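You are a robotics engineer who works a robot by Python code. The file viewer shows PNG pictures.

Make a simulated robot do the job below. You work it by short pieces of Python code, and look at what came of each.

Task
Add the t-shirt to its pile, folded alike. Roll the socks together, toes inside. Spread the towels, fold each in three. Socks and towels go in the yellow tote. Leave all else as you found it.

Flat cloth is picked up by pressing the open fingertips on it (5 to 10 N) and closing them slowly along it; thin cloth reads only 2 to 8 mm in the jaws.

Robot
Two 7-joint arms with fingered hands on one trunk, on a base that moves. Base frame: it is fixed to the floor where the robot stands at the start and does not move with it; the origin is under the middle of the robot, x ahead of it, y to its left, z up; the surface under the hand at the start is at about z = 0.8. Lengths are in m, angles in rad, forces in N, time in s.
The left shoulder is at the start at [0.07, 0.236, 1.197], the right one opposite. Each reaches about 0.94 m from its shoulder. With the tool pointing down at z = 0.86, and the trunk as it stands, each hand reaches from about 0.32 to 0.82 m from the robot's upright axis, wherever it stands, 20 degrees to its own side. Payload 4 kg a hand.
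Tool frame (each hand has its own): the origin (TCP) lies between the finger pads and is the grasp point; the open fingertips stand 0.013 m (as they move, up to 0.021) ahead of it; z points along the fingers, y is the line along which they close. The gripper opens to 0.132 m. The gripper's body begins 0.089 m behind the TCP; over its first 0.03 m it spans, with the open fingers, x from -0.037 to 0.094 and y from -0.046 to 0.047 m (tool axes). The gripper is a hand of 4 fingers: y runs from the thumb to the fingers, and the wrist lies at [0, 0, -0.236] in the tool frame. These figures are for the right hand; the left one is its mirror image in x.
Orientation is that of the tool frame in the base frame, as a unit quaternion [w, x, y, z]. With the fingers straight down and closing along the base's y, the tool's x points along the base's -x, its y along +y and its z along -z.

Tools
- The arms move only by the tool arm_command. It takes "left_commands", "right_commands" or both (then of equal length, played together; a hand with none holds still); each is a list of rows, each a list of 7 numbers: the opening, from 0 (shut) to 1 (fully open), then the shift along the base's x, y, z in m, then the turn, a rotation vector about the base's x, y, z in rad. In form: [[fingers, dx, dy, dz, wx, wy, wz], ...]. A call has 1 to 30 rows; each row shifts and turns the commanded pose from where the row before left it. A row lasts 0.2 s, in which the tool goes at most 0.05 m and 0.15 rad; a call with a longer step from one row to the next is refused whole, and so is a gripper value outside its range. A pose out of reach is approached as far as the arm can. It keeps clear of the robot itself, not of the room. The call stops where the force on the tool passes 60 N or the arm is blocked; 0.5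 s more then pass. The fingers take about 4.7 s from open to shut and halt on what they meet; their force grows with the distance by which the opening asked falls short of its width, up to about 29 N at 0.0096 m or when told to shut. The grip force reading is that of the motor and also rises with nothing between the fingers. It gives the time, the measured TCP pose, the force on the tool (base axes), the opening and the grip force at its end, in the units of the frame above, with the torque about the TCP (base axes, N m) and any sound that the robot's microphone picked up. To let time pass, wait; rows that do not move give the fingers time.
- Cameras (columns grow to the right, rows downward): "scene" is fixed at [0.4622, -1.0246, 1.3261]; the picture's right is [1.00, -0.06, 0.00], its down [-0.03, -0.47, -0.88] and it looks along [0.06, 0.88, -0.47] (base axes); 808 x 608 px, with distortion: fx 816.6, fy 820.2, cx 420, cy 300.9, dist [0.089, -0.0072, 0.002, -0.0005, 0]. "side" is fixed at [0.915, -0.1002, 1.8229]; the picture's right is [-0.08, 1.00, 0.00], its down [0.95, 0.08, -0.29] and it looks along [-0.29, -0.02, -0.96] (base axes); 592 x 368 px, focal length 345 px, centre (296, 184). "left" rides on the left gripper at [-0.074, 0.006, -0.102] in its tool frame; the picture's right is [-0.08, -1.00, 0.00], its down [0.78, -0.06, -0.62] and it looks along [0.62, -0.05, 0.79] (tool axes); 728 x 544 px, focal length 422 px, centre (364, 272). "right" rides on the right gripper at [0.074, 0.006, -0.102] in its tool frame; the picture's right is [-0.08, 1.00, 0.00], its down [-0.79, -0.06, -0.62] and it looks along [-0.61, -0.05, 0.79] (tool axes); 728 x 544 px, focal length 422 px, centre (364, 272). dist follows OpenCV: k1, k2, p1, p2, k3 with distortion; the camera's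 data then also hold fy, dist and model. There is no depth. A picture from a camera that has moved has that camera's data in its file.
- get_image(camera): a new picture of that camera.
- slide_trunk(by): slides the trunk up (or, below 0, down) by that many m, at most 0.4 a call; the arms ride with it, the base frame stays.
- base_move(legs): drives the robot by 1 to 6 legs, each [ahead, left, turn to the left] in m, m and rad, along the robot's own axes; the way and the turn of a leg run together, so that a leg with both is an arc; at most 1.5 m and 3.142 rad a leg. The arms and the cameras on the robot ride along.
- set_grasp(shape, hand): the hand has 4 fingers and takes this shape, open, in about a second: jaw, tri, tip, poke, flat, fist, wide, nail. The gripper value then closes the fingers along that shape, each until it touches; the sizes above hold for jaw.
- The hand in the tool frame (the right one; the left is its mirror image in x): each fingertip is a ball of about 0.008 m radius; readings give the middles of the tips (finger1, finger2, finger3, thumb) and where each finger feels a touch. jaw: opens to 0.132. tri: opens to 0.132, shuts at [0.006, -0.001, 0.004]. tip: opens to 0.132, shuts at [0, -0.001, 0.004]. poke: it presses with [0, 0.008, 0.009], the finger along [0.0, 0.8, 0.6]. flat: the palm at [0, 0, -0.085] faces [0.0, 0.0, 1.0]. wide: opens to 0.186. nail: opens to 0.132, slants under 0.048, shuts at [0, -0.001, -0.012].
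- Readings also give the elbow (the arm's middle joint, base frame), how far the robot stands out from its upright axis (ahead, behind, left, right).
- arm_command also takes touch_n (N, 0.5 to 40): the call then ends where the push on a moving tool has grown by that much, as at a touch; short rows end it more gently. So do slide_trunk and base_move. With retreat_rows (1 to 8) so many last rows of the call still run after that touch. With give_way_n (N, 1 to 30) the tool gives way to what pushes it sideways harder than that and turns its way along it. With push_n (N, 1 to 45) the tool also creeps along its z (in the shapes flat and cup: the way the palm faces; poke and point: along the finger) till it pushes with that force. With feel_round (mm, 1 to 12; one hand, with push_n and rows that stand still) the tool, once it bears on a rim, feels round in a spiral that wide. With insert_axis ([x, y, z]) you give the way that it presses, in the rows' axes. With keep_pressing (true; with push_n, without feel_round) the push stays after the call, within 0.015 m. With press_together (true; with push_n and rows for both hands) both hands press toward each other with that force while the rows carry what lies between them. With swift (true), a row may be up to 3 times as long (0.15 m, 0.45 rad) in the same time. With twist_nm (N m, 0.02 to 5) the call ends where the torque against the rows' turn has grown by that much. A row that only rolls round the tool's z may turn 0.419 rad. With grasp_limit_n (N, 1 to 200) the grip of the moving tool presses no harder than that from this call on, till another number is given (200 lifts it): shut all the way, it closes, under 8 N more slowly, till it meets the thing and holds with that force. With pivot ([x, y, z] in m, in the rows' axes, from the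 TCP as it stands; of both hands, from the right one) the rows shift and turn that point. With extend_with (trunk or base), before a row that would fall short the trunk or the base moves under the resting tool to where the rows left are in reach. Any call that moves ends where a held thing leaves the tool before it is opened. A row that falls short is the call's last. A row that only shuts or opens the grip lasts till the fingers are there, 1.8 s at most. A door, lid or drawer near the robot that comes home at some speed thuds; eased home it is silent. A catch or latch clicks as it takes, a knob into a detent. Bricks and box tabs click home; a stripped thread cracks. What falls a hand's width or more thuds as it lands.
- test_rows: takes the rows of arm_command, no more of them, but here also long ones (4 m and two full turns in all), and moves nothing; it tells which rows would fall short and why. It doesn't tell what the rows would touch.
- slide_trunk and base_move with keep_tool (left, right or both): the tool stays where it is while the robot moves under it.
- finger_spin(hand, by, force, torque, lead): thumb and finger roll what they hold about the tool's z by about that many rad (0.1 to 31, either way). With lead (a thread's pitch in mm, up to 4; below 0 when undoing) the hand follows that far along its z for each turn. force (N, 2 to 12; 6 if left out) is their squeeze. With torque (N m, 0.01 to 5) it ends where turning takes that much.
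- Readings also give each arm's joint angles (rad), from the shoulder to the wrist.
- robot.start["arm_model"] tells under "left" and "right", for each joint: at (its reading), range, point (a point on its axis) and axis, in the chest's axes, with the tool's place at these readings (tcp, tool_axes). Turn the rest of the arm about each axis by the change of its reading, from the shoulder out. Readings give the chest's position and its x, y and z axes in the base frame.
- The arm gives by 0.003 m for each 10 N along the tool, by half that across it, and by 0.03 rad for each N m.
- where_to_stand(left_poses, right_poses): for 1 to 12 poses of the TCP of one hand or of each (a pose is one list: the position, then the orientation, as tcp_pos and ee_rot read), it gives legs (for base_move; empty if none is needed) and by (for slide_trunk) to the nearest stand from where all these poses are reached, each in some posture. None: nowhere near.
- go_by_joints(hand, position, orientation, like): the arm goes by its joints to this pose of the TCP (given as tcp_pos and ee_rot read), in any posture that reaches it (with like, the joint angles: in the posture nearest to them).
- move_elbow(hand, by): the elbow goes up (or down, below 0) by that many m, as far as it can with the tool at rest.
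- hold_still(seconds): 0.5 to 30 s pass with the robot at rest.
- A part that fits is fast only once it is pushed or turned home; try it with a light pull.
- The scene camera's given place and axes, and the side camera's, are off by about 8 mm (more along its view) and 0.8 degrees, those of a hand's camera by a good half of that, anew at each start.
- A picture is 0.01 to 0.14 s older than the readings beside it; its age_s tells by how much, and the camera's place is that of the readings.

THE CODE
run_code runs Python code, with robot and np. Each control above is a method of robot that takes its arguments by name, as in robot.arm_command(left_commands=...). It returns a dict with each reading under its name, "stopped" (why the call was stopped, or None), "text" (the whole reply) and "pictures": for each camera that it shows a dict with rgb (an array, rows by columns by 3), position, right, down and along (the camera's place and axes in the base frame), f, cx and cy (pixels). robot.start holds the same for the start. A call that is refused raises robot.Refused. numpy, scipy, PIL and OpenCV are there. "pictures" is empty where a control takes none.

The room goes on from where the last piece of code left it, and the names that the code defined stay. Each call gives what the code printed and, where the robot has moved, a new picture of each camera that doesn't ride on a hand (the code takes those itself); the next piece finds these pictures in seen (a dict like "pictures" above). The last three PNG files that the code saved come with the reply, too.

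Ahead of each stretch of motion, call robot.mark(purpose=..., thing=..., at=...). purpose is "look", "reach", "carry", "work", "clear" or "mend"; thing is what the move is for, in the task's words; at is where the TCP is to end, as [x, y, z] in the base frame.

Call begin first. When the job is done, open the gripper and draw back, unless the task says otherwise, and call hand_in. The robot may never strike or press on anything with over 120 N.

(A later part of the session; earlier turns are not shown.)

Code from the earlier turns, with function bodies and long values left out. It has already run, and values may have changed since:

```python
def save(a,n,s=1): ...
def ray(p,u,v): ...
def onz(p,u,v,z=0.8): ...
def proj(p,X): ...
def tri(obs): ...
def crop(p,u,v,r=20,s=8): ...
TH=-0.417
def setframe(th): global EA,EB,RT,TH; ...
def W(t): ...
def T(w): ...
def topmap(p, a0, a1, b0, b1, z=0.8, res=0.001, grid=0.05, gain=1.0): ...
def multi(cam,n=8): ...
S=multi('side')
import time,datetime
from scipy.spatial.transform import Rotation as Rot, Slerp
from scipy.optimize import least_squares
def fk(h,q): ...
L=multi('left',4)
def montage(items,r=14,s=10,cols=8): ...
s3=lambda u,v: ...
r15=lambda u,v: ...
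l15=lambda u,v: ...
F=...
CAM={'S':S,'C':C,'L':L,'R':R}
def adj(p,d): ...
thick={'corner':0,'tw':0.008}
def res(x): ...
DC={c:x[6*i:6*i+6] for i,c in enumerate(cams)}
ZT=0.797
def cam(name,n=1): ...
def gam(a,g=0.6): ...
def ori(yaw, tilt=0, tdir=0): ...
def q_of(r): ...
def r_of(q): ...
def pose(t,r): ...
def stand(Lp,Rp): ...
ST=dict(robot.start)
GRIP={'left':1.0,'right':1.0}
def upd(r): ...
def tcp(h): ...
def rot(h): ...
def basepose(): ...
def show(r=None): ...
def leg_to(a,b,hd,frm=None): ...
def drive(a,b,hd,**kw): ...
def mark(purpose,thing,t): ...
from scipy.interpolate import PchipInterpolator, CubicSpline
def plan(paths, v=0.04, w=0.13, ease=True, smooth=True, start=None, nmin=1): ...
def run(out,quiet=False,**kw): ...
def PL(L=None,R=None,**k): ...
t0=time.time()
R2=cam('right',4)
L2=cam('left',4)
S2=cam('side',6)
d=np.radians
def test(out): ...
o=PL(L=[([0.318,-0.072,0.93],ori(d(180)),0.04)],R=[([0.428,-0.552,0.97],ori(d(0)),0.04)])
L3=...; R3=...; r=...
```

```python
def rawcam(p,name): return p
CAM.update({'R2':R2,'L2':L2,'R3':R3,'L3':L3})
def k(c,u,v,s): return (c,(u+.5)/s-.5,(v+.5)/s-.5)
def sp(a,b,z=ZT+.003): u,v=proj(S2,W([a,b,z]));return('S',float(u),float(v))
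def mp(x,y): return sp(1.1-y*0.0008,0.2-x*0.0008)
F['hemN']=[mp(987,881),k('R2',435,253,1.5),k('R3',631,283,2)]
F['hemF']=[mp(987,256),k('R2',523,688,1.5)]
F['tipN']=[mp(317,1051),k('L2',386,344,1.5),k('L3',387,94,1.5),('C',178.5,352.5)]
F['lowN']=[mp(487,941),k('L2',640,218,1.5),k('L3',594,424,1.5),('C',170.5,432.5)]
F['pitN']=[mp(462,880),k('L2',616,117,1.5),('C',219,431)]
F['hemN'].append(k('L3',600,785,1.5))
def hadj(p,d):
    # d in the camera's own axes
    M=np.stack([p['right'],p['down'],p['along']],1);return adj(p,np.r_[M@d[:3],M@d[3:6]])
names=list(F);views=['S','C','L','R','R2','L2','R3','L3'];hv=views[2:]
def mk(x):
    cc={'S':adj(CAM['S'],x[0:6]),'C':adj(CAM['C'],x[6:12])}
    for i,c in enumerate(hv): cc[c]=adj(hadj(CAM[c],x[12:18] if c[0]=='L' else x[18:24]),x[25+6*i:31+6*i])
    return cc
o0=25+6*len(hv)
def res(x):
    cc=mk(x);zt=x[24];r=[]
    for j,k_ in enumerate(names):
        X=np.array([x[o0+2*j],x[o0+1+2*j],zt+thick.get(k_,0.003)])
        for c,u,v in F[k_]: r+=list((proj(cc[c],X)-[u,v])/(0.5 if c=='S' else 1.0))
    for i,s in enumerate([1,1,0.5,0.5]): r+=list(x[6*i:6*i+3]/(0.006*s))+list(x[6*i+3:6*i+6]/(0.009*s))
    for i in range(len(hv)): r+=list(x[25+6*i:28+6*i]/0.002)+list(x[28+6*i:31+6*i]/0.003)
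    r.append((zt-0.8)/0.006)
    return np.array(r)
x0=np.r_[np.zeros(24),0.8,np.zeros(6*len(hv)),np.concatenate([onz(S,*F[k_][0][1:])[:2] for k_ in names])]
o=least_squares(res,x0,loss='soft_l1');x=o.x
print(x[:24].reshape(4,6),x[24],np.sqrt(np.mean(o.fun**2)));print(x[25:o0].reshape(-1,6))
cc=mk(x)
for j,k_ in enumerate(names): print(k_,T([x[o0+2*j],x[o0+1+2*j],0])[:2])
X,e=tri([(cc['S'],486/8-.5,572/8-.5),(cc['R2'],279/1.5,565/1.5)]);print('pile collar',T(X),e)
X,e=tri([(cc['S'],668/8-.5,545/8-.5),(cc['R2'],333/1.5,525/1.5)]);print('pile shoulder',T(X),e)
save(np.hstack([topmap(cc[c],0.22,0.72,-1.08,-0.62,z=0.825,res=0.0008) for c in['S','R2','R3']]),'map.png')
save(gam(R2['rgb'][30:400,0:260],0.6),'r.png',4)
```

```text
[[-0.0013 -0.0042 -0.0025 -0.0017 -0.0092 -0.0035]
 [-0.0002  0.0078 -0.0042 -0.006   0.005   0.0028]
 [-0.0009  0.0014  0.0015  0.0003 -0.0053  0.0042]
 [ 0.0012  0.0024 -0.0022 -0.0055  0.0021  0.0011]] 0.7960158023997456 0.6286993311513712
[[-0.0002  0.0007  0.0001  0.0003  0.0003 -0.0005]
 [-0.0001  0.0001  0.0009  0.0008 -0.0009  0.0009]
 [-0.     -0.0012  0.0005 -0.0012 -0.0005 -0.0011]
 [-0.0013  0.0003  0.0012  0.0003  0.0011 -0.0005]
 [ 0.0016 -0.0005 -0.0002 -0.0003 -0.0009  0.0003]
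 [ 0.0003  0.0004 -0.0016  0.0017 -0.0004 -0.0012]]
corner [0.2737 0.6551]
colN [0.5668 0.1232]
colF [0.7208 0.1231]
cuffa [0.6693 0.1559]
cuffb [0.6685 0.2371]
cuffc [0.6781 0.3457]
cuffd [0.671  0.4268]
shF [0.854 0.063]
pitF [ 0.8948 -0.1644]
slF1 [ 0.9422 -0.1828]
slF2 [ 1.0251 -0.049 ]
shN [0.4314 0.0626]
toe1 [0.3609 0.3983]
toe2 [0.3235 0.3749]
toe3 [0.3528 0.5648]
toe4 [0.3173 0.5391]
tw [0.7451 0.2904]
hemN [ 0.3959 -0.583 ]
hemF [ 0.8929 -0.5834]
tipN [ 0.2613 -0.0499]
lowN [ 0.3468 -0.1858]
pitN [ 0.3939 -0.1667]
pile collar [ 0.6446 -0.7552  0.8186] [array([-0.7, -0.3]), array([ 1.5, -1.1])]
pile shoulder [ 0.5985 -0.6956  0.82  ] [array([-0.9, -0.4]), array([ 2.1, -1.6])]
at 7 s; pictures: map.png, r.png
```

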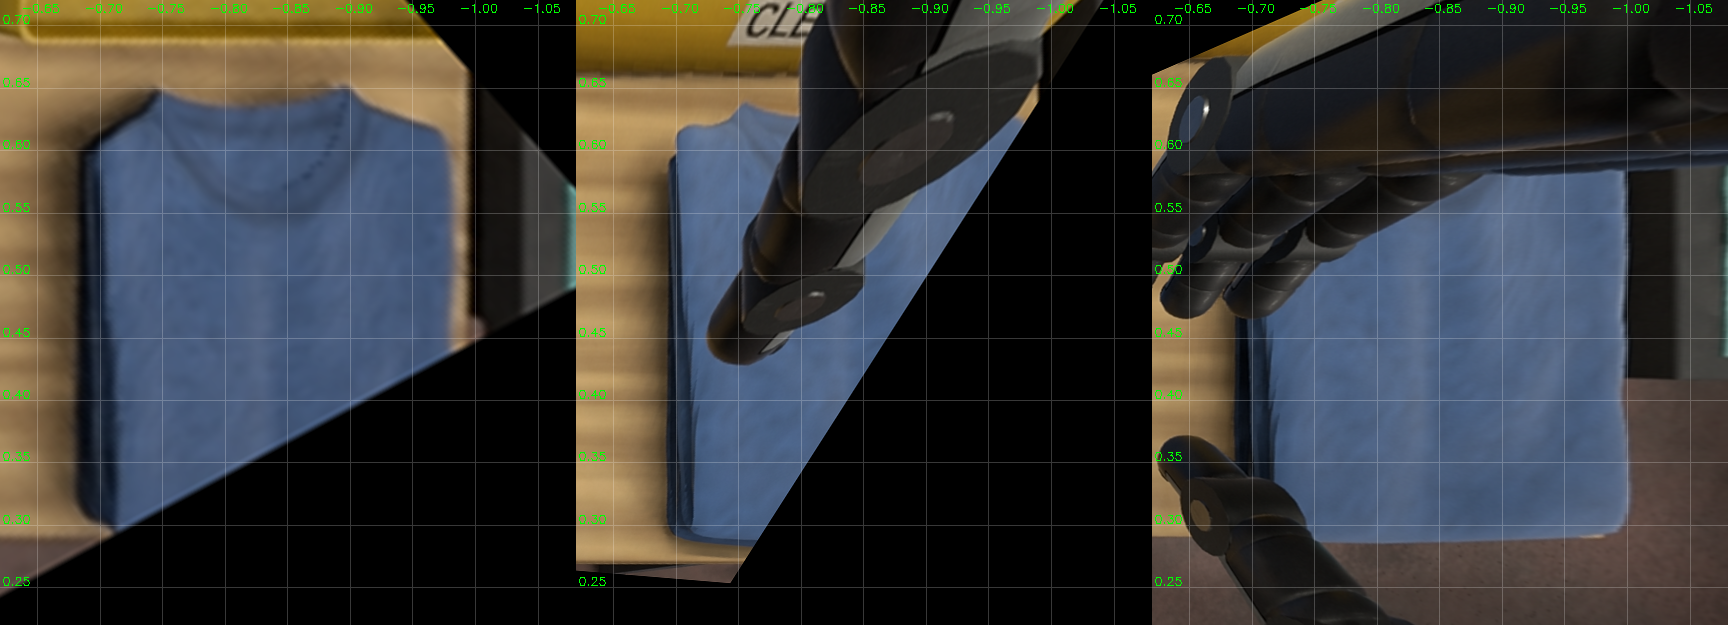

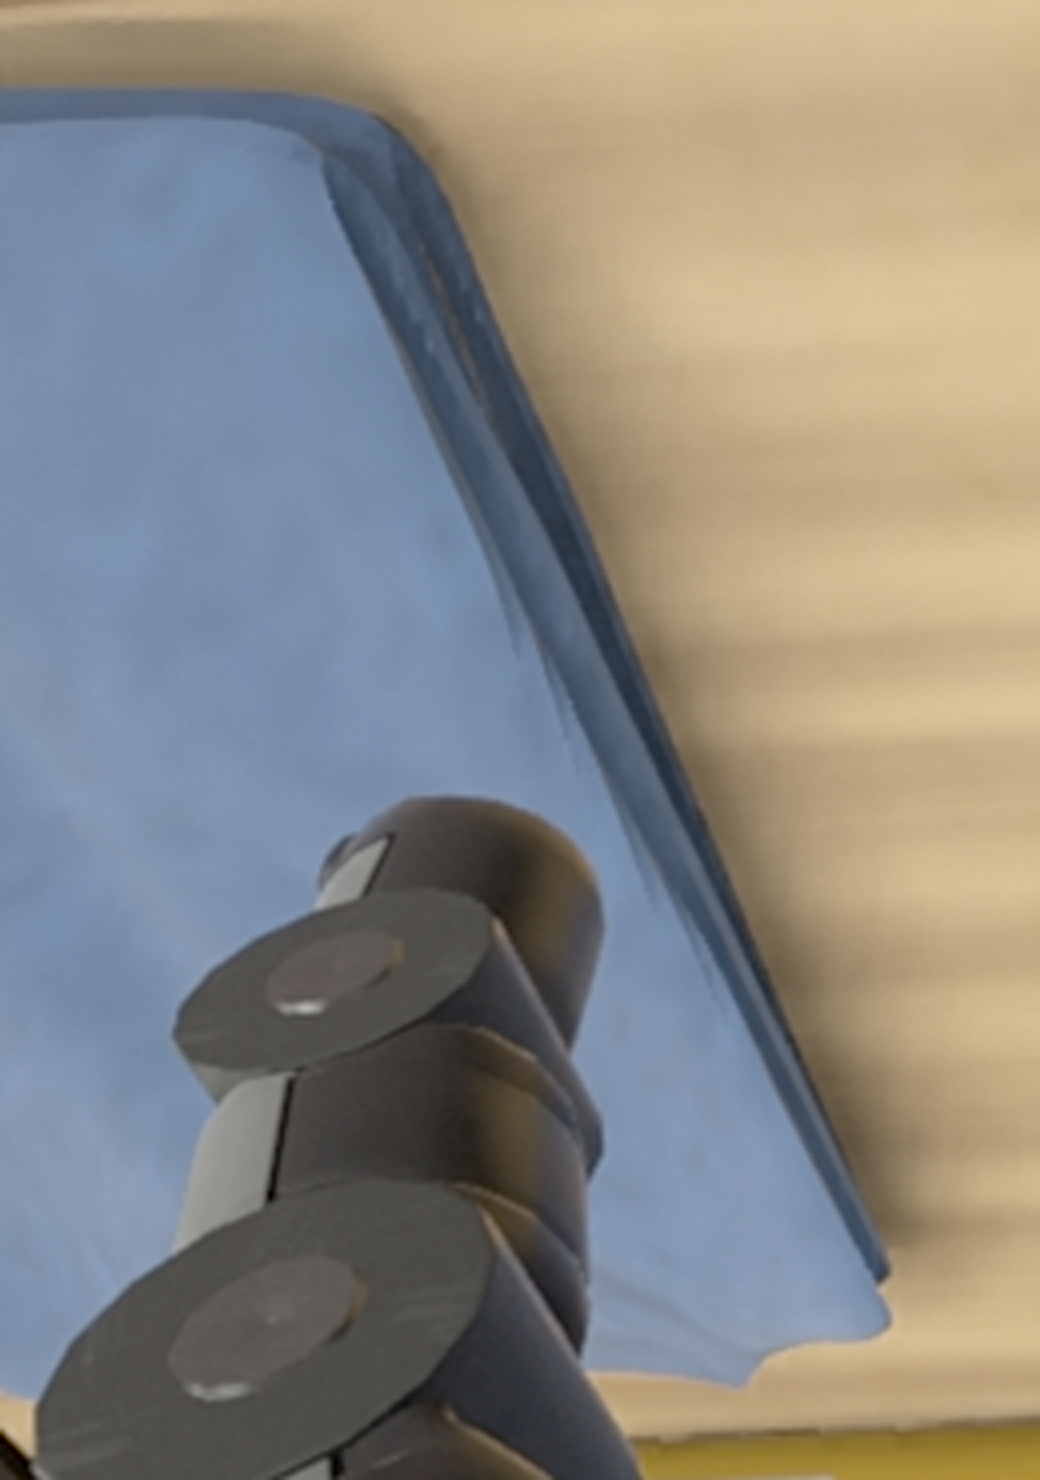

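```python
DC['S']=x[0:6].copy();DC['C']=x[6:12].copy();DC['left']=x[12:18].copy();DC['right']=x[18:24].copy()
def cam(name,n=1):
    p=multi(name,n) if n>1 else robot.get_image(camera=name)['pictures'][name]
    if name=='side': return adj(p,DC['S'])
    if name=='scene': return adj(p,DC['C'])
    return hadj(p,DC[name])
def still(hs,n,g=None,dv=None):
    out={}
    for h in hs:
        g0=GRIP[h];g1=g0 if g is None else min(1,(g[h] if isinstance(g,dict) else g)/0.132)
        dd=np.zeros(3) if dv is None else W(dv[h] if isinstance(dv,dict) else dv)/n
        out[h]=[[float(g0+(g1-g0)*(i+1)/n)]+[float(v) for v in dd]+[0.,0.,0.] for i in range(n)]
    return out
B=['left','right']
run(PL(L=[([0.318,-0.070,0.824],ori(d(180)))],R=[([0.431,-0.553,0.824],ori(0))]))
r=run(still(B,6),push_n=7)
print(r['text'])
```

```text
> left joints allow a turn about the tool's z of: [2.618, -3.491]
  > right joints allow a turn about the tool's z of: [0.524, -5.76]
l p [ 0.3172 -0.0701  0.8235] y [-1.  0.  0.] z [-0.  0. -1.] open 0.0403 grip 0.0 F [-0.3 -0.3 -0.1] q [ 1.9   0.81 -2.21  2.07 -1.12  0.01 -0.39] elb [0.19 0.15 1.26]
r p [ 0.4304 -0.5526  0.8243] y [ 1. -0.  0.] z [ 0. -0. -1.] open 0.0408 grip 0.0 F [0.1 0.1 0.2] q [ 1.8   0.61 -2.13  1.62 -1.14  0.17  2.57] elb [ 0.23 -0.73  1.25]
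t 8.2 base [-0.1328 -0.3186  0.001 ] chest z 1.1968
  > left joints allow a turn about the tool's z of: [2.618, -3.491]
  > right joints allow a turn about the tool's z of: [0.524, -5.76]
l p [ 0.3183 -0.0703  0.8178] y [-1.  0.  0.] z [-0. -0. -1.] open 0.0406 grip 0.1 F [-0.6  1.1  7.4] q [ 1.88  0.81 -2.21  2.05 -1.11  0.   -0.4 ] elb [0.19 0.15 1.26]
r p [ 0.431  -0.5533  0.811 ] y [ 1.   -0.    0.01] z [ 0.01 -0.   -1.  ] open 0.0408 grip 0.0 F [-0.4 -0.1  5.2] q [ 1.77  0.6  -2.13  1.6  -1.12  0.14  2.56] elb [ 0.24 -0.73  1.24]
t 9.9 base [-0.1329 -0.3185  0.001 ] chest z 1.1971
clock: 9.9
left_tcp_pos: [0.2625, -0.1932, 0.8178]
left_ee_rot: [-0.001, -0.545, 0.839, 0.001]
left_ft_force: [-0.1, 1.3, 7.4]
left_mean force: [-0.27, 0.84, 4.16]
left_ft_torque: [0.0, 0.09, -0.05]
left_opening: 0.0406
left_finger_force: 0.1
left_shape: jaw
left_fingertips: [[-0.0228, 0.0278, 0.0048], [0.0, 0.0279, 0.005], [0.0225, 0.0279, 0.0049], [0.0, -0.0307, 0.0047]]
left_joint angles: [1.883, 0.808, -2.211, 2.053, -1.108, 0.005, -0.396]
left_elbow: [0.2332, 0.0591, 1.259]
right_tcp_pos: [0.17, -0.6805, 0.811]
right_ee_rot: [0.003, 0.838, 0.545, 0.001]
right_ft_force: [-0.4, 0.1, 5.2]
right_mean force: [-0.03, -0.15, 1.42]
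right_ft_torque: [-0.07, -0.05, 0.01]
right_opening: 0.0408
right_finger_force: 0.0
right_shape: jaw
right_fingertips: [[0.023, 0.0277, 0.0052], [0.0004, 0.0279, 0.0048], [-0.0229, 0.0282, 0.0045], [-0.0001, -0.0291, 0.0039]]
right_joint angles: [1.773, 0.602, -2.129, 1.602, -1.121, 0.145, 2.56]
right_elbow: [-0.0792, -0.7639, 1.2419]
left joints allow a turn about the tool's z of: [2.618, -3.491]
right joints allow a turn about the tool's z of: [0.524, -5.76]
trunk travel left (down, up): [-0.676, 0.264]
robot x, y, heading: [-0.2505, -0.2374, -0.416]
stands out: [0.63, 0.29, 0.55, 0.49]
chest position: [-0.2474, -0.2404, 1.1971]
chest axes: [[0.9144, -0.4048, -0.0027], [0.4048, 0.9144, -0.0002], [0.0025, -0.0009, 1.0]]
at 10 s; pictures: scene, side
```

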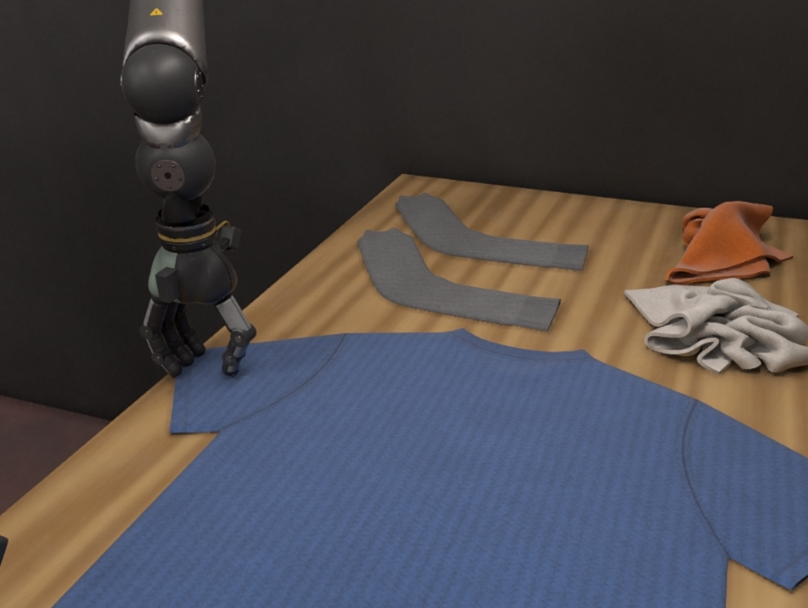

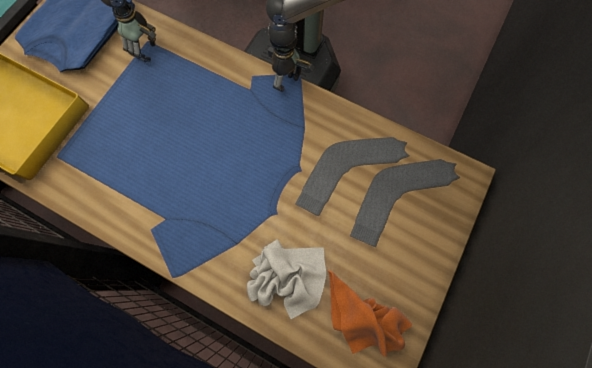

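```python
def hands(s=1.0,g=0.75):
    global HL,HR
    HL=cam('left');HR=cam('right')
    save(gam(np.hstack([HL['rgb'],HR['rgb']]),g),'hands.png',s)
t0=time.time()
r=run(still(B,10,g=0),push_n=7)
print(time.time()-t0,ST['left_fingertips'],ST['right_fingertips'])
hands(1.25)
```

```text
> left joints allow a turn about the tool's z of: [2.618, -3.491]
  > right joints allow a turn about the tool's z of: [0.524, -5.76]
l p [ 0.3193 -0.0704  0.8165] y [-1.  0. -0.] z [ 0. -0. -1.] open 0.0005 grip 29.2 F [1.9 0.7 9.9] q [ 1.88  0.81 -2.21  2.05 -1.11  0.   -0.39] elb [0.19 0.15 1.26]
r p [ 0.4307 -0.5523  0.8098] y [1.   0.   0.01] z [ 0.01  0.   -1.  ] open 0.0060 grip 28.5 F [-1.   0.8  8.1] q [ 1.77  0.6  -2.12  1.61 -1.12  0.14  2.56] elb [ 0.24 -0.73  1.24]
t 15.0 base [-0.1328 -0.3185  0.001 ] chest z 1.1971
67.16159915924072 [[-0.0228, -0.0052, -0.0013], [0.0002, 0.0115, 0.0035], [0.023, -0.0032, -0.0004], [0.0, 0.0011, -0.0017]] [[0.0227, -0.0005, 0.0011], [0.0007, 0.0135, 0.0036], [-0.0223, 0.0008, -0.0007], [-0.0003, -0.0044, -0.0004]]
at 15 s; pictures: scene, side, hands.png
```

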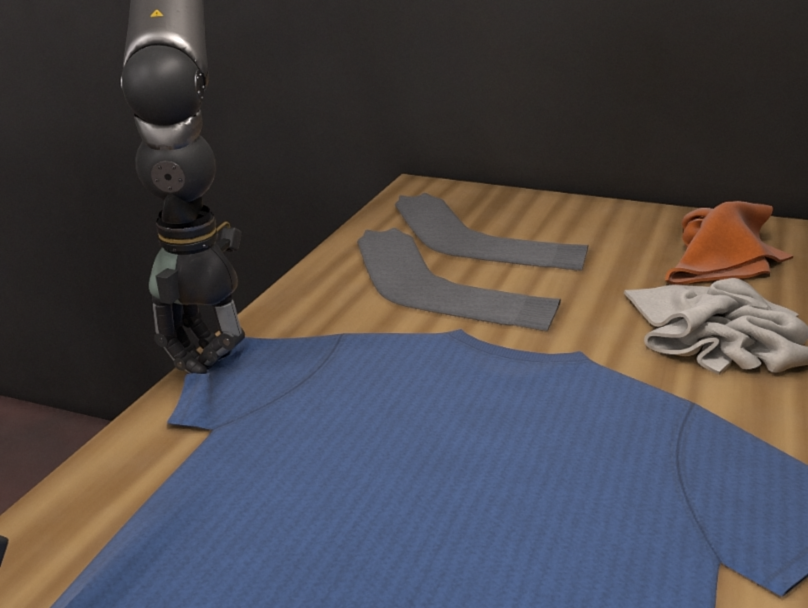

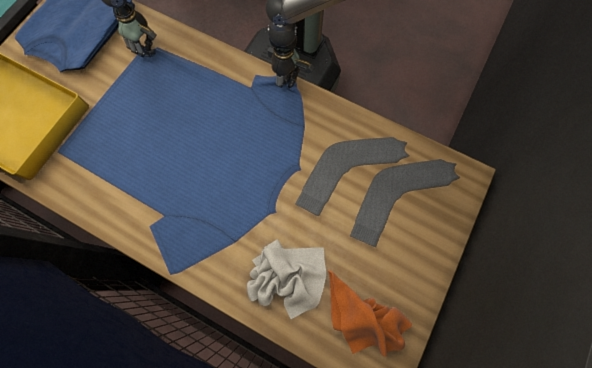

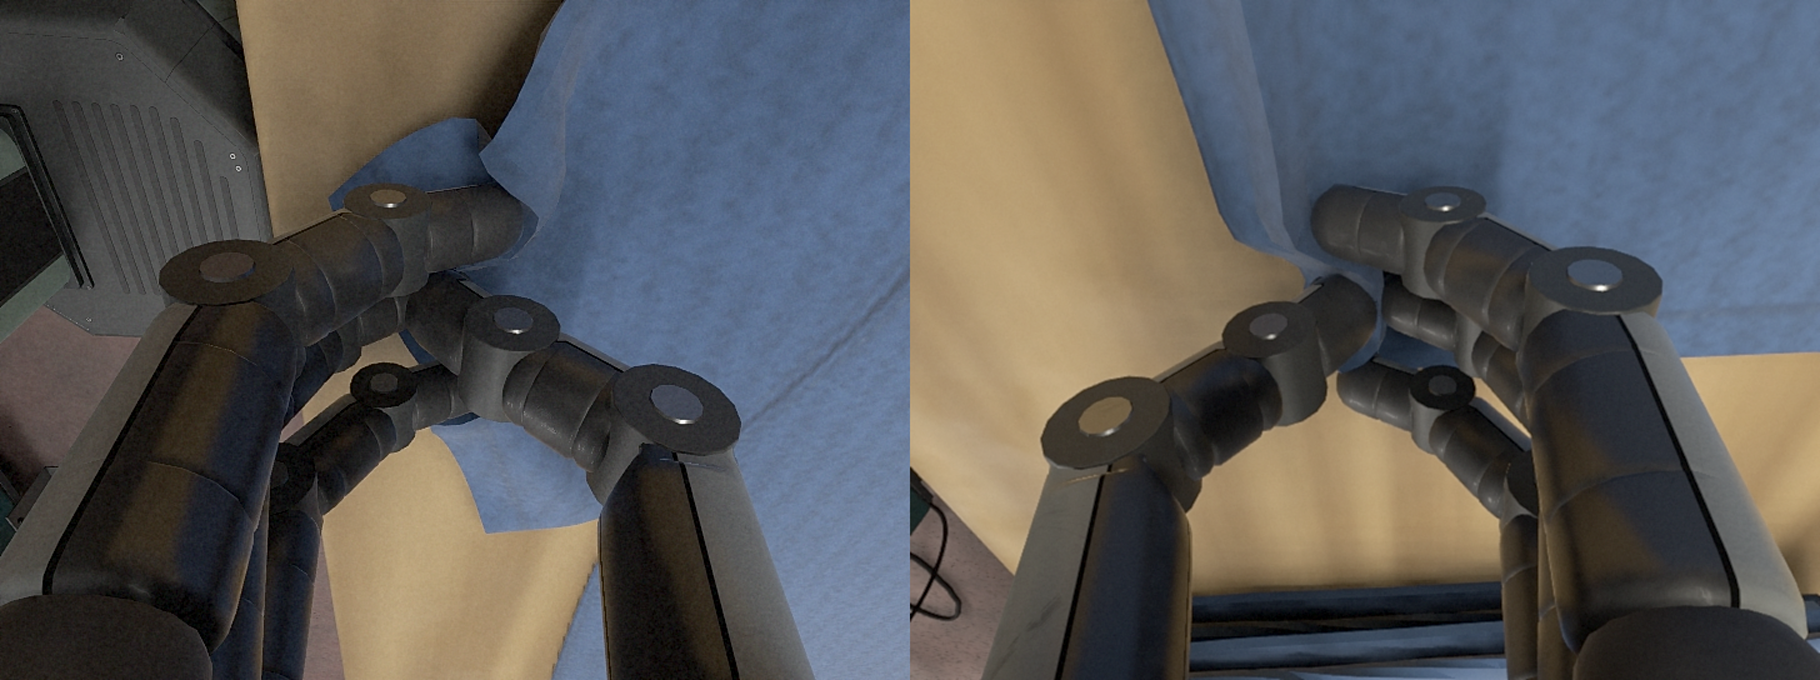

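```python
print(r['text'])
HL=cam('left',6);save(gam(HL['rgb'][60:460,200:560],0.5),'l.png',3.5)
C2=cam('scene',6);save(gam(C2['rgb'][280:450,120:300],0.6),'c.png',6)
```

```text
clock: 15.0
left_tcp_pos: [0.2634, -0.1937, 0.8165]
left_ee_rot: [0.0, -0.545, 0.838, -0.001]
left_ft_force: [2.0, -0.1, 9.9]
left_mean force: [-0.11, 0.68, 6.69]
left_ft_torque: [0.05, 0.04, -0.02]
left_opening: 0.0005
left_finger_force: 29.2
left_shape: jaw
left_fingertips: [[-0.0228, -0.0052, -0.0013], [0.0002, 0.0115, 0.0035], [0.023, -0.0032, -0.0004], [0.0, 0.0011, -0.0017]]
left_joint angles: [1.878, 0.806, -2.21, 2.049, -1.108, 0.0, -0.394]
left_elbow: [0.2339, 0.059, 1.258]
right_tcp_pos: [0.1701, -0.6794, 0.8098]
right_ee_rot: [0.004, 0.838, 0.546, 0.003]
right_ft_force: [-0.6, 1.1, 8.1]
right_mean force: [0.61, -0.48, 6.77]
right_ft_torque: [-0.01, -0.06, 0.0]
right_opening: 0.006
right_finger_force: 28.5
right_shape: jaw
right_fingertips: [[0.0227, -0.0005, 0.0011], [0.0007, 0.0135, 0.0036], [-0.0223, 0.0008, -0.0007], [-0.0003, -0.0044, -0.0004]]
right_joint angles: [1.768, 0.604, -2.124, 1.606, -1.119, 0.138, 2.56]
right_elbow: [-0.08, -0.7641, 1.24]
left joints allow a turn about the tool's z of: [2.618, -3.491]
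right joints allow a turn about the tool's z of: [0.524, -5.76]
trunk travel left (down, up): [-0.676, 0.264]
robot x, y, heading: [-0.2504, -0.2374, -0.416]
stands out: [0.62, 0.29, 0.55, 0.49]
chest position: [-0.2477, -0.2402, 1.1971]
chest axes: [[0.9144, -0.4048, -0.0024], [0.4048, 0.9144, -0.0003], [0.0023, -0.0007, 1.0]]
at 15 s; pictures: l.png, c.png
```

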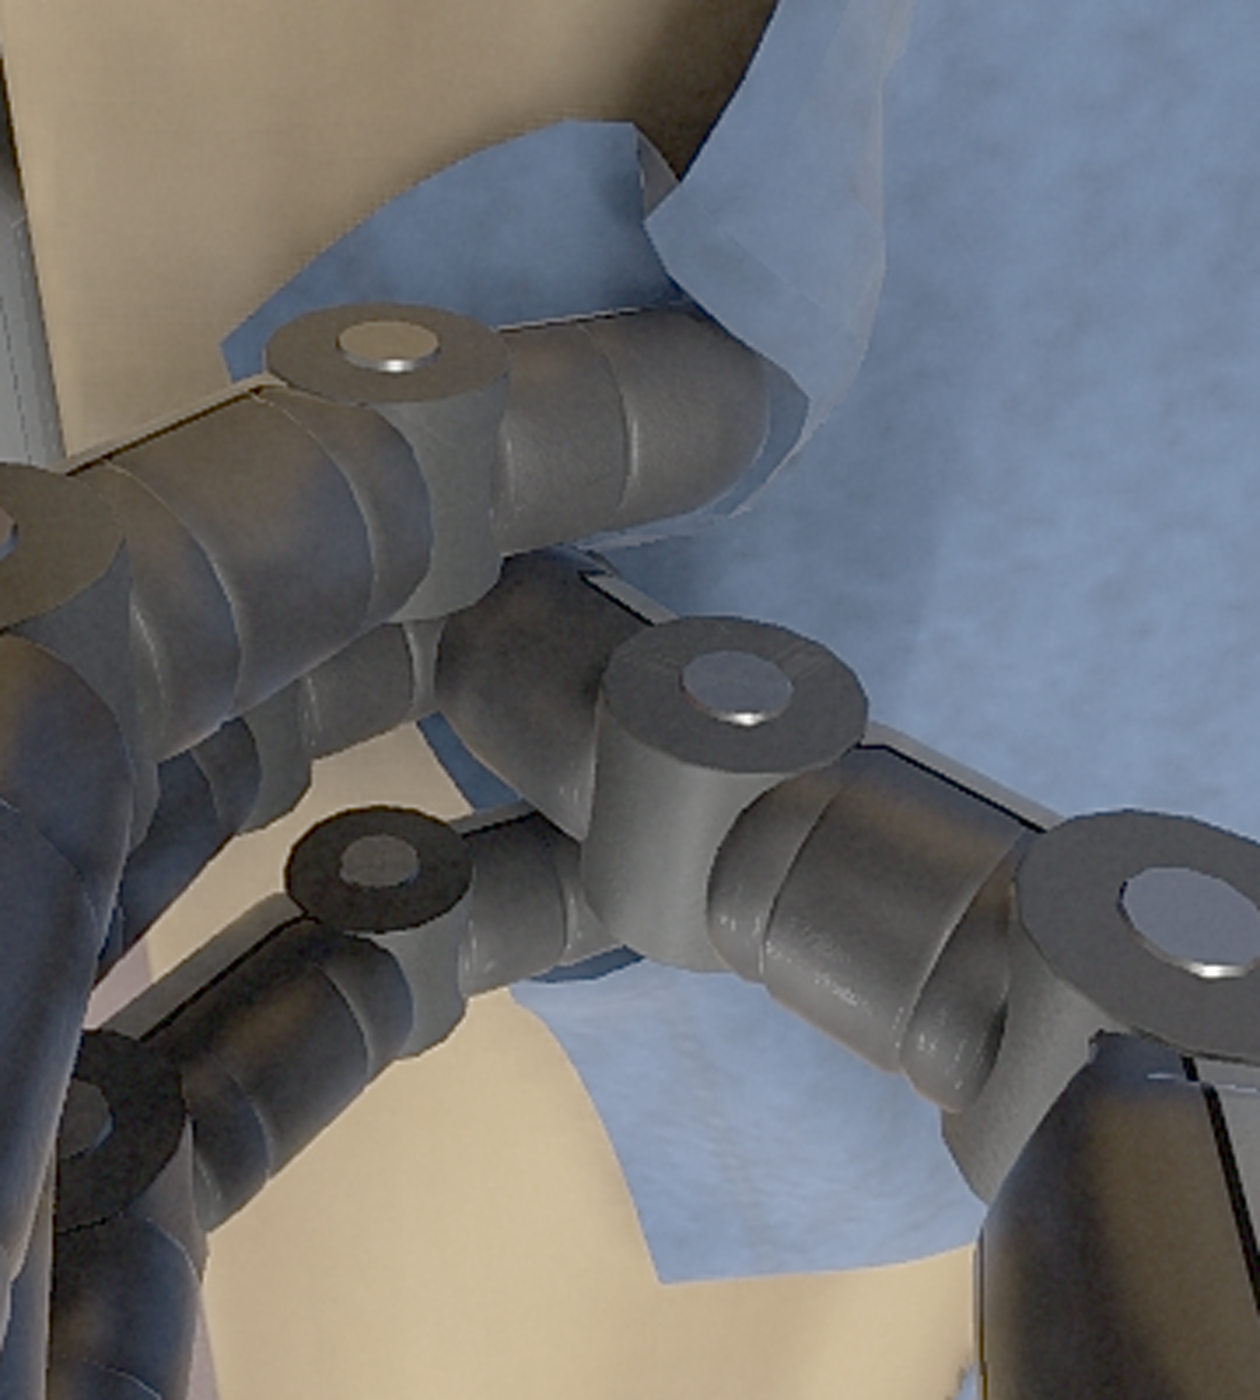

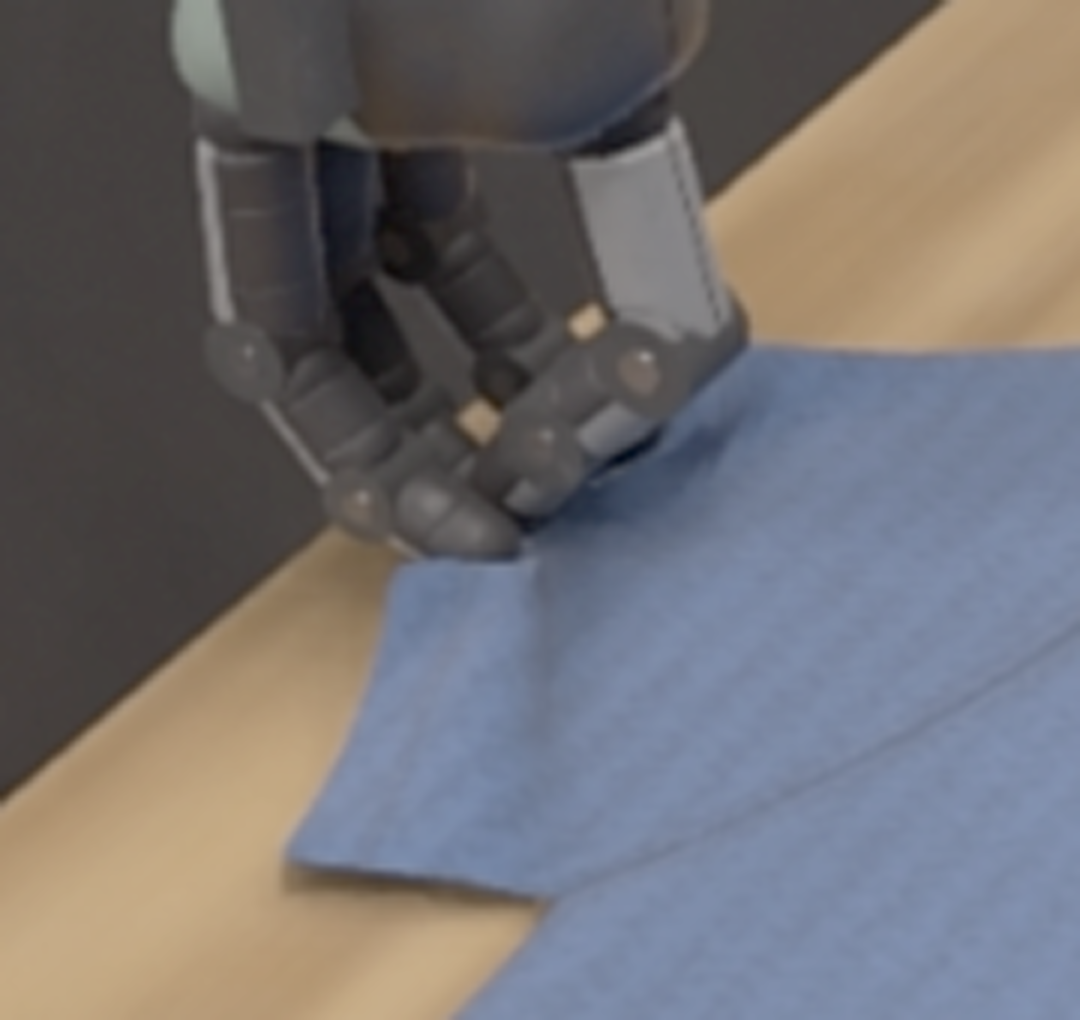

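```python
def show(r=None):
    if r is not None and r.get('stopped'): print('STOPPED:',r['stopped'])
    if r is not None:
        for l in r['text'].split('\n'):
            k=l.split(':')[0]
            if 'joints allow' in k: continue
            if not(k.startswith('left_') or k.startswith('right_') or k in('clock','trunk travel left (down, up)','robot x, y, heading','stands out','chest position','chest axes')) or 'touch' in k: print('  >',l[:300])
    for h in ['left','right']:
        M=RT.T@rot(h).as_matrix()
        print(h[0],'p',tcp(h),'y',np.round(M[:,1],2),'z',np.round(M[:,2],2),'open %.4f'%ST[h+'_opening'],'grip',ST[h+'_finger_force'],'F',np.round(T(ST[h+'_ft_force']),1),'q',np.round(ST[h+'_joint angles'],2),'elb',np.round(T(ST[h+'_elbow']),2))
    print('t',ST['clock'],'base',basepose(),'chest z',ST['chest position'][2],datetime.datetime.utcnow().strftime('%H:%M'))
mark('work','t-shirt',[0.17,-0.07,0.845])
t0=time.time()
r=run(PL(L=[([0.315,-0.07,0.835],),([0.28,-0.07,0.843],ori(d(180),d(6),d(180)))],R=[([0.427,-0.552,0.826],),([0.392,-0.552,0.83],)],v=0.02))
print(time.time()-t0,ST['left_fingertips'],ST['right_fingertips'])
hands(1.25)
```

```text
STOPPED: stopped in row 4 (left hand): the held thing left the tool; the commanded pose is now the measured one
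  > stopped in row 4 (left hand): the held thing left the tool; the commanded pose is now the measured one
l p [ 0.2917 -0.0696  0.8395] y [-1.    0.    0.09] z [-0.09  0.   -1.  ] open 0.0000 grip 20.6 F [-0.1  0.2 -0.2] q [ 1.92  0.83 -2.18  2.1  -1.18  0.11 -0.37] elb [0.18 0.15 1.27]
r p [ 0.4054 -0.5524  0.8266] y [ 1.   -0.    0.01] z [ 0.01 -0.   -1.  ] open 0.0000 grip 28.5 F [ 0.8  0.  -0.2] q [ 1.8   0.66 -2.1   1.73 -1.16  0.11  2.62] elb [ 0.22 -0.75  1.25]
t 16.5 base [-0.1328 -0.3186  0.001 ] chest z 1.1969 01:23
20.78670048713684 [[-0.0232, -0.0093, -0.0023], [-0.0003, 0.0136, 0.0061], [0.0232, -0.0077, -0.0004], [-0.0005, 0.0061, -0.0031]] [[0.0228, -0.0042, -0.0001], [-0.0001, 0.0149, 0.008], [-0.0226, -0.0055, -0.0005], [0.0002, 0.0043, -0.0034]]
at 17 s; pictures: scene, side, hands.png
```

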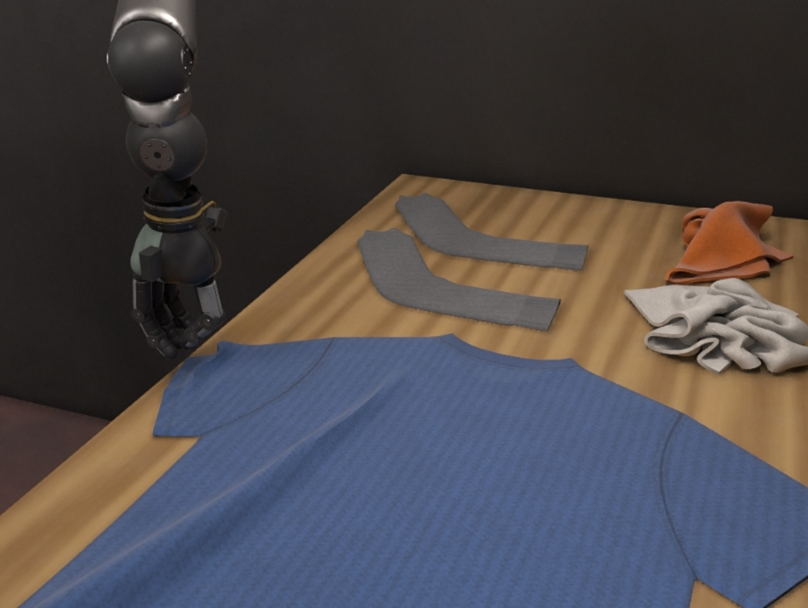

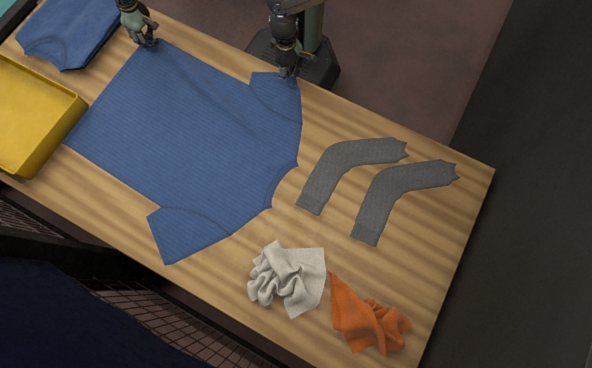

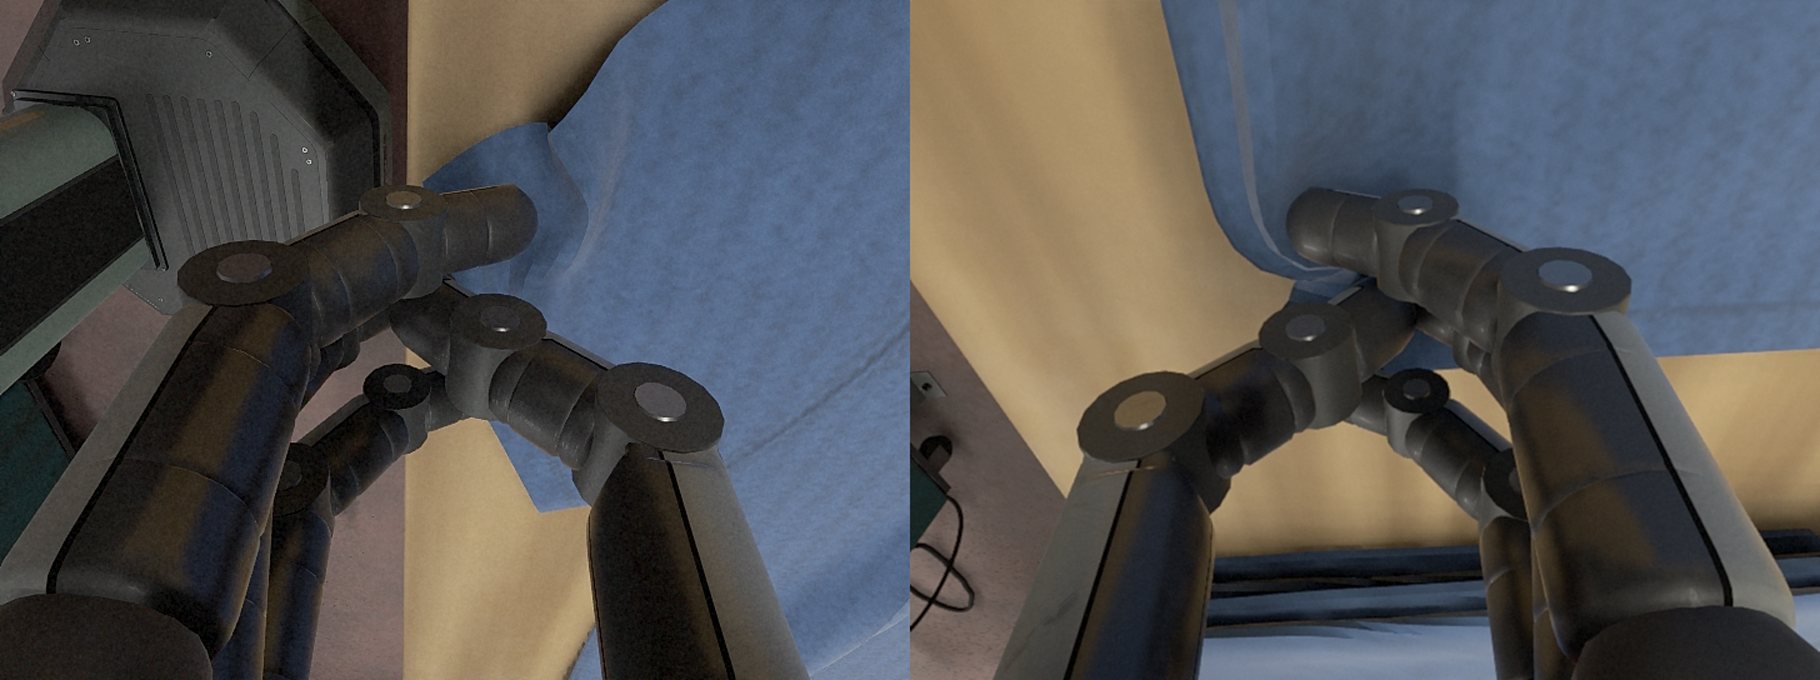

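```python
ZT=0.798
def smap(a0=0.2,a1=1.1,b0=-0.75,b1=0.25,z=None,res=0.0008,n=5,name='map.png'):
    global SS
    SS=cam('side',n);save(topmap(SS,a0,a1,b0,b1,z=ZT+0.003 if z is None else z,res=res,grid=0.05),name)
smap()
save(gam(topmap(HL,0.22,0.48,-0.25,0.05,z=ZT+.004,res=0.0003,grid=0.02),0.7),'l.png')
HR=cam('right',6);save(gam(HR['rgb'][60:460,200:560],0.5),'r.png',3)
```

```text
at 17 s; pictures: map.png, l.png, r.png
```

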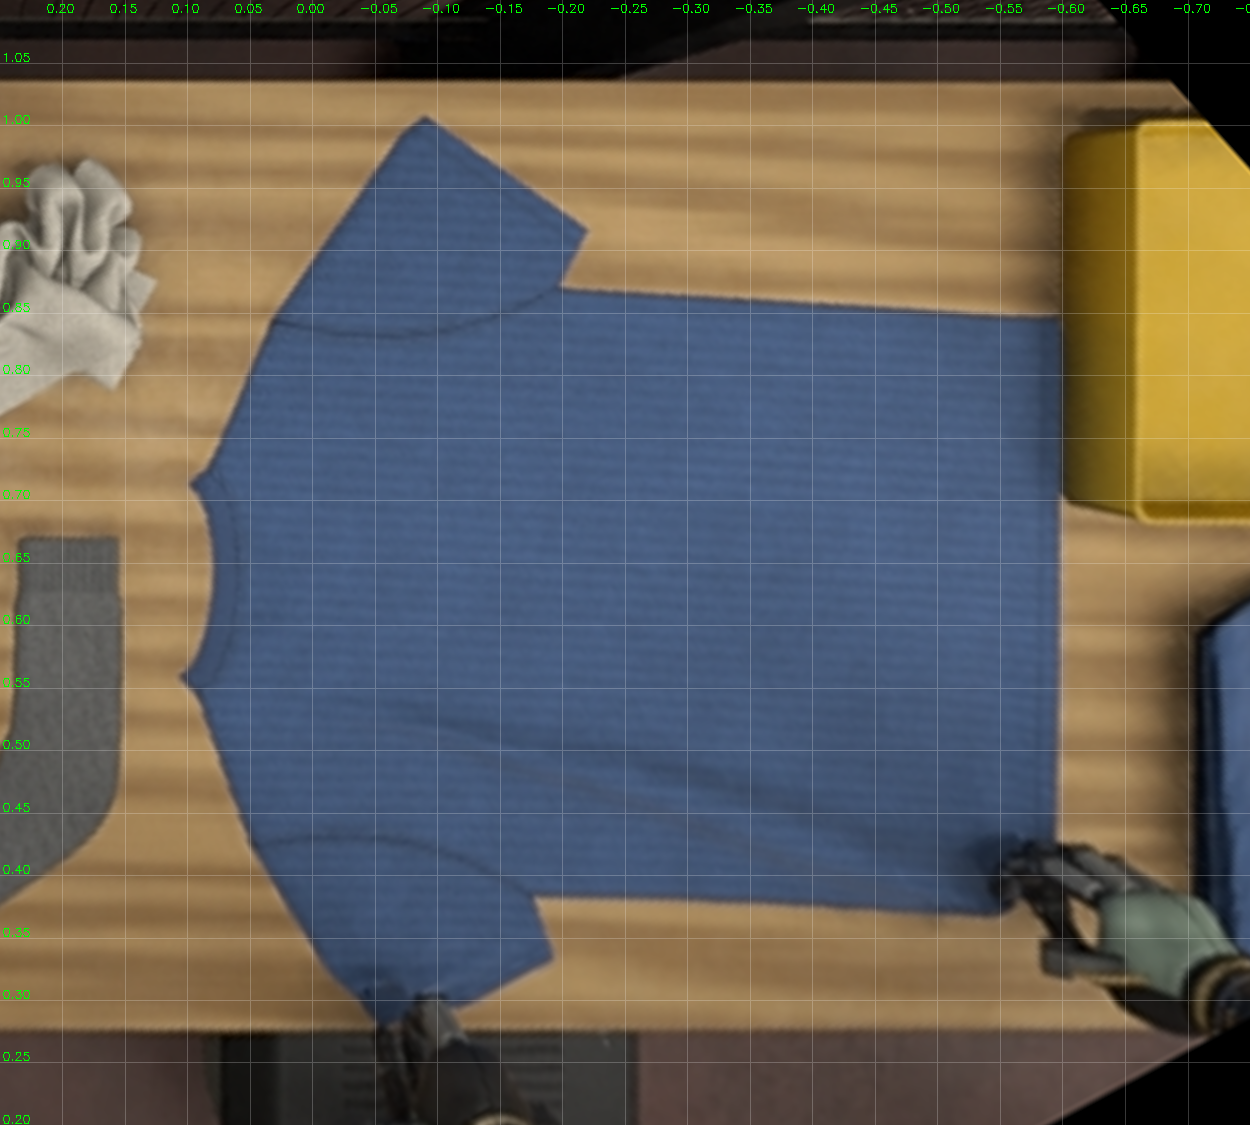

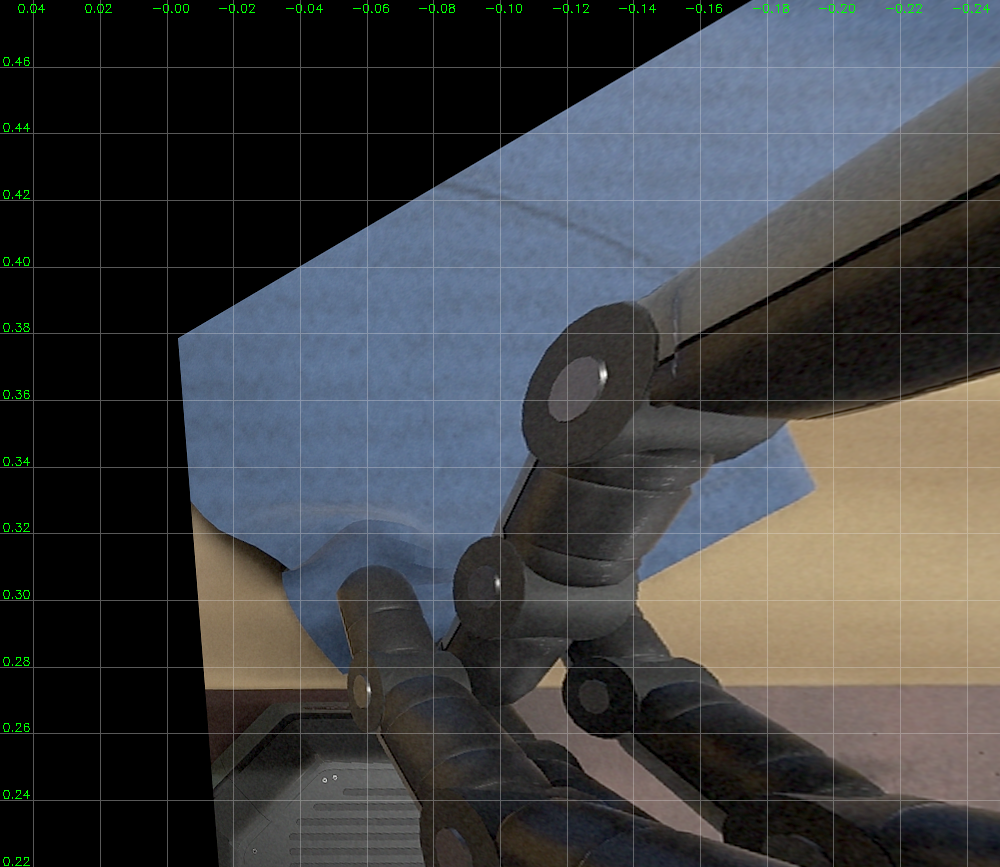

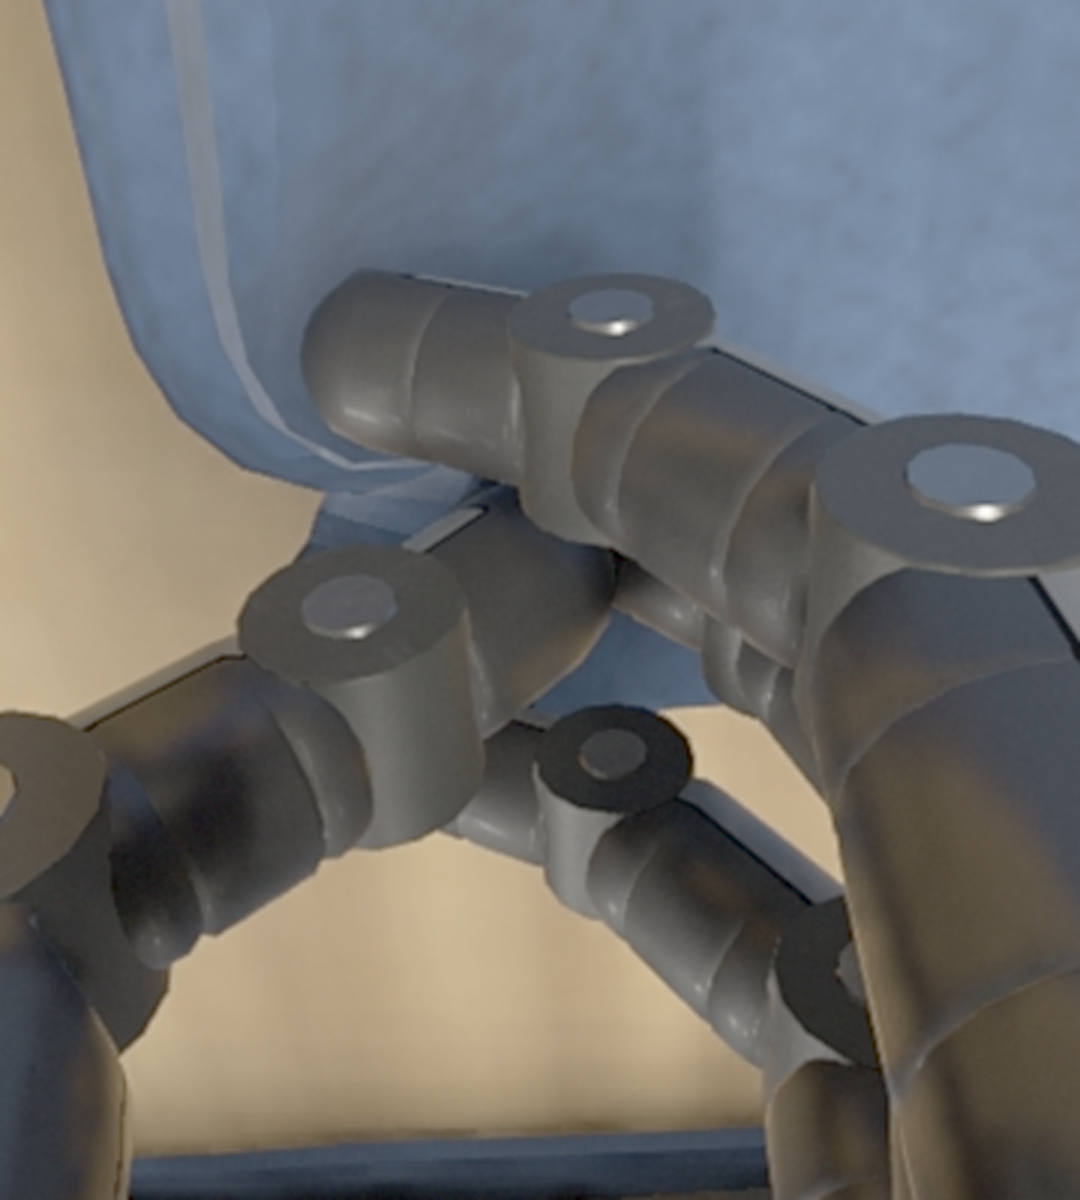

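```python
ZC={'left':0.8185,'right':0.8125}
mark('mend','t-shirt',[0.33,-0.085,0.818])
run(PL(L=[([0.315,-0.08,0.845],ori(d(180)),0.058),([0.331,-0.086,0.836],ori(d(180)),0.058)],v=0.01,nmin=8),quiet=True)
run(PL(L=[([0.331,-0.086,ZC['left']+0.002],ori(d(180)),0.058)],v=0.01))
run(still(['left'],3),push_n=6)
r=run(still(['left'],8,g=0),push_n=6,grasp_limit_n=10)
print(ST['left_fingertips'])
hands(1.25)
```

```text
l p [ 0.3311 -0.0864  0.82  ] y [-1.  0. -0.] z [ 0.  0. -1.] open 0.0582 grip 0.0 F [-0.3 -0.   0.1] q [ 1.86  0.76 -2.17  2.02 -1.13  0.02 -0.38] elb [0.2  0.14 1.26]
r p [ 0.4052 -0.5527  0.8267] y [ 1. -0.  0.] z [ 0. -0. -1.] open 0.0000 grip 29.6 F [ 0.7 -0.  -0.3] q [ 1.8   0.66 -2.1   1.73 -1.16  0.11  2.62] elb [ 0.22 -0.75  1.25]
t 20.4 base [-0.1328 -0.3186  0.001 ] chest z 1.197 01:24
l p [ 0.331  -0.0863  0.8181] y [-1.  0.  0.] z [-0. -0. -1.] open 0.0582 grip 0.0 F [-0.2 -0.1  4.1] q [ 1.85  0.76 -2.17  2.01 -1.12  0.02 -0.38] elb [0.2  0.14 1.25]
r p [ 0.4051 -0.5528  0.8266] y [ 1. -0.  0.] z [ 0. -0. -1.] open 0.0000 grip 29.2 F [ 0.5  0.1 -0.4] q [ 1.8   0.66 -2.1   1.73 -1.16  0.11  2.62] elb [ 0.22 -0.75  1.25]
t 21.3 base [-0.1328 -0.3186  0.001 ] chest z 1.197 01:24
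l p [ 0.331  -0.0865  0.816 ] y [-1.  0. -0.] z [ 0. -0. -1.] open 0.0138 grip 10.2 F [-1.4 -0.4  7.7] q [ 1.84  0.76 -2.17  2.01 -1.12  0.01 -0.38] elb [0.2  0.14 1.25]
r p [ 0.4047 -0.5533  0.8267] y [ 1. -0.  0.] z [ 0. -0. -1.] open 0.0000 grip 29.0 F [ 0.4 -0.1 -0.3] q [ 1.8   0.66 -2.1   1.73 -1.16  0.11  2.62] elb [ 0.22 -0.75  1.25]
t 24.3 base [-0.1328 -0.3186  0.001 ] chest z 1.197 01:25
[[-0.0229, 0.0103, 0.0038], [0.0, 0.0117, 0.003], [0.0228, 0.012, 0.003], [0.0, -0.0104, 0.0016]]
at 25 s; pictures: scene, side, hands.png
```

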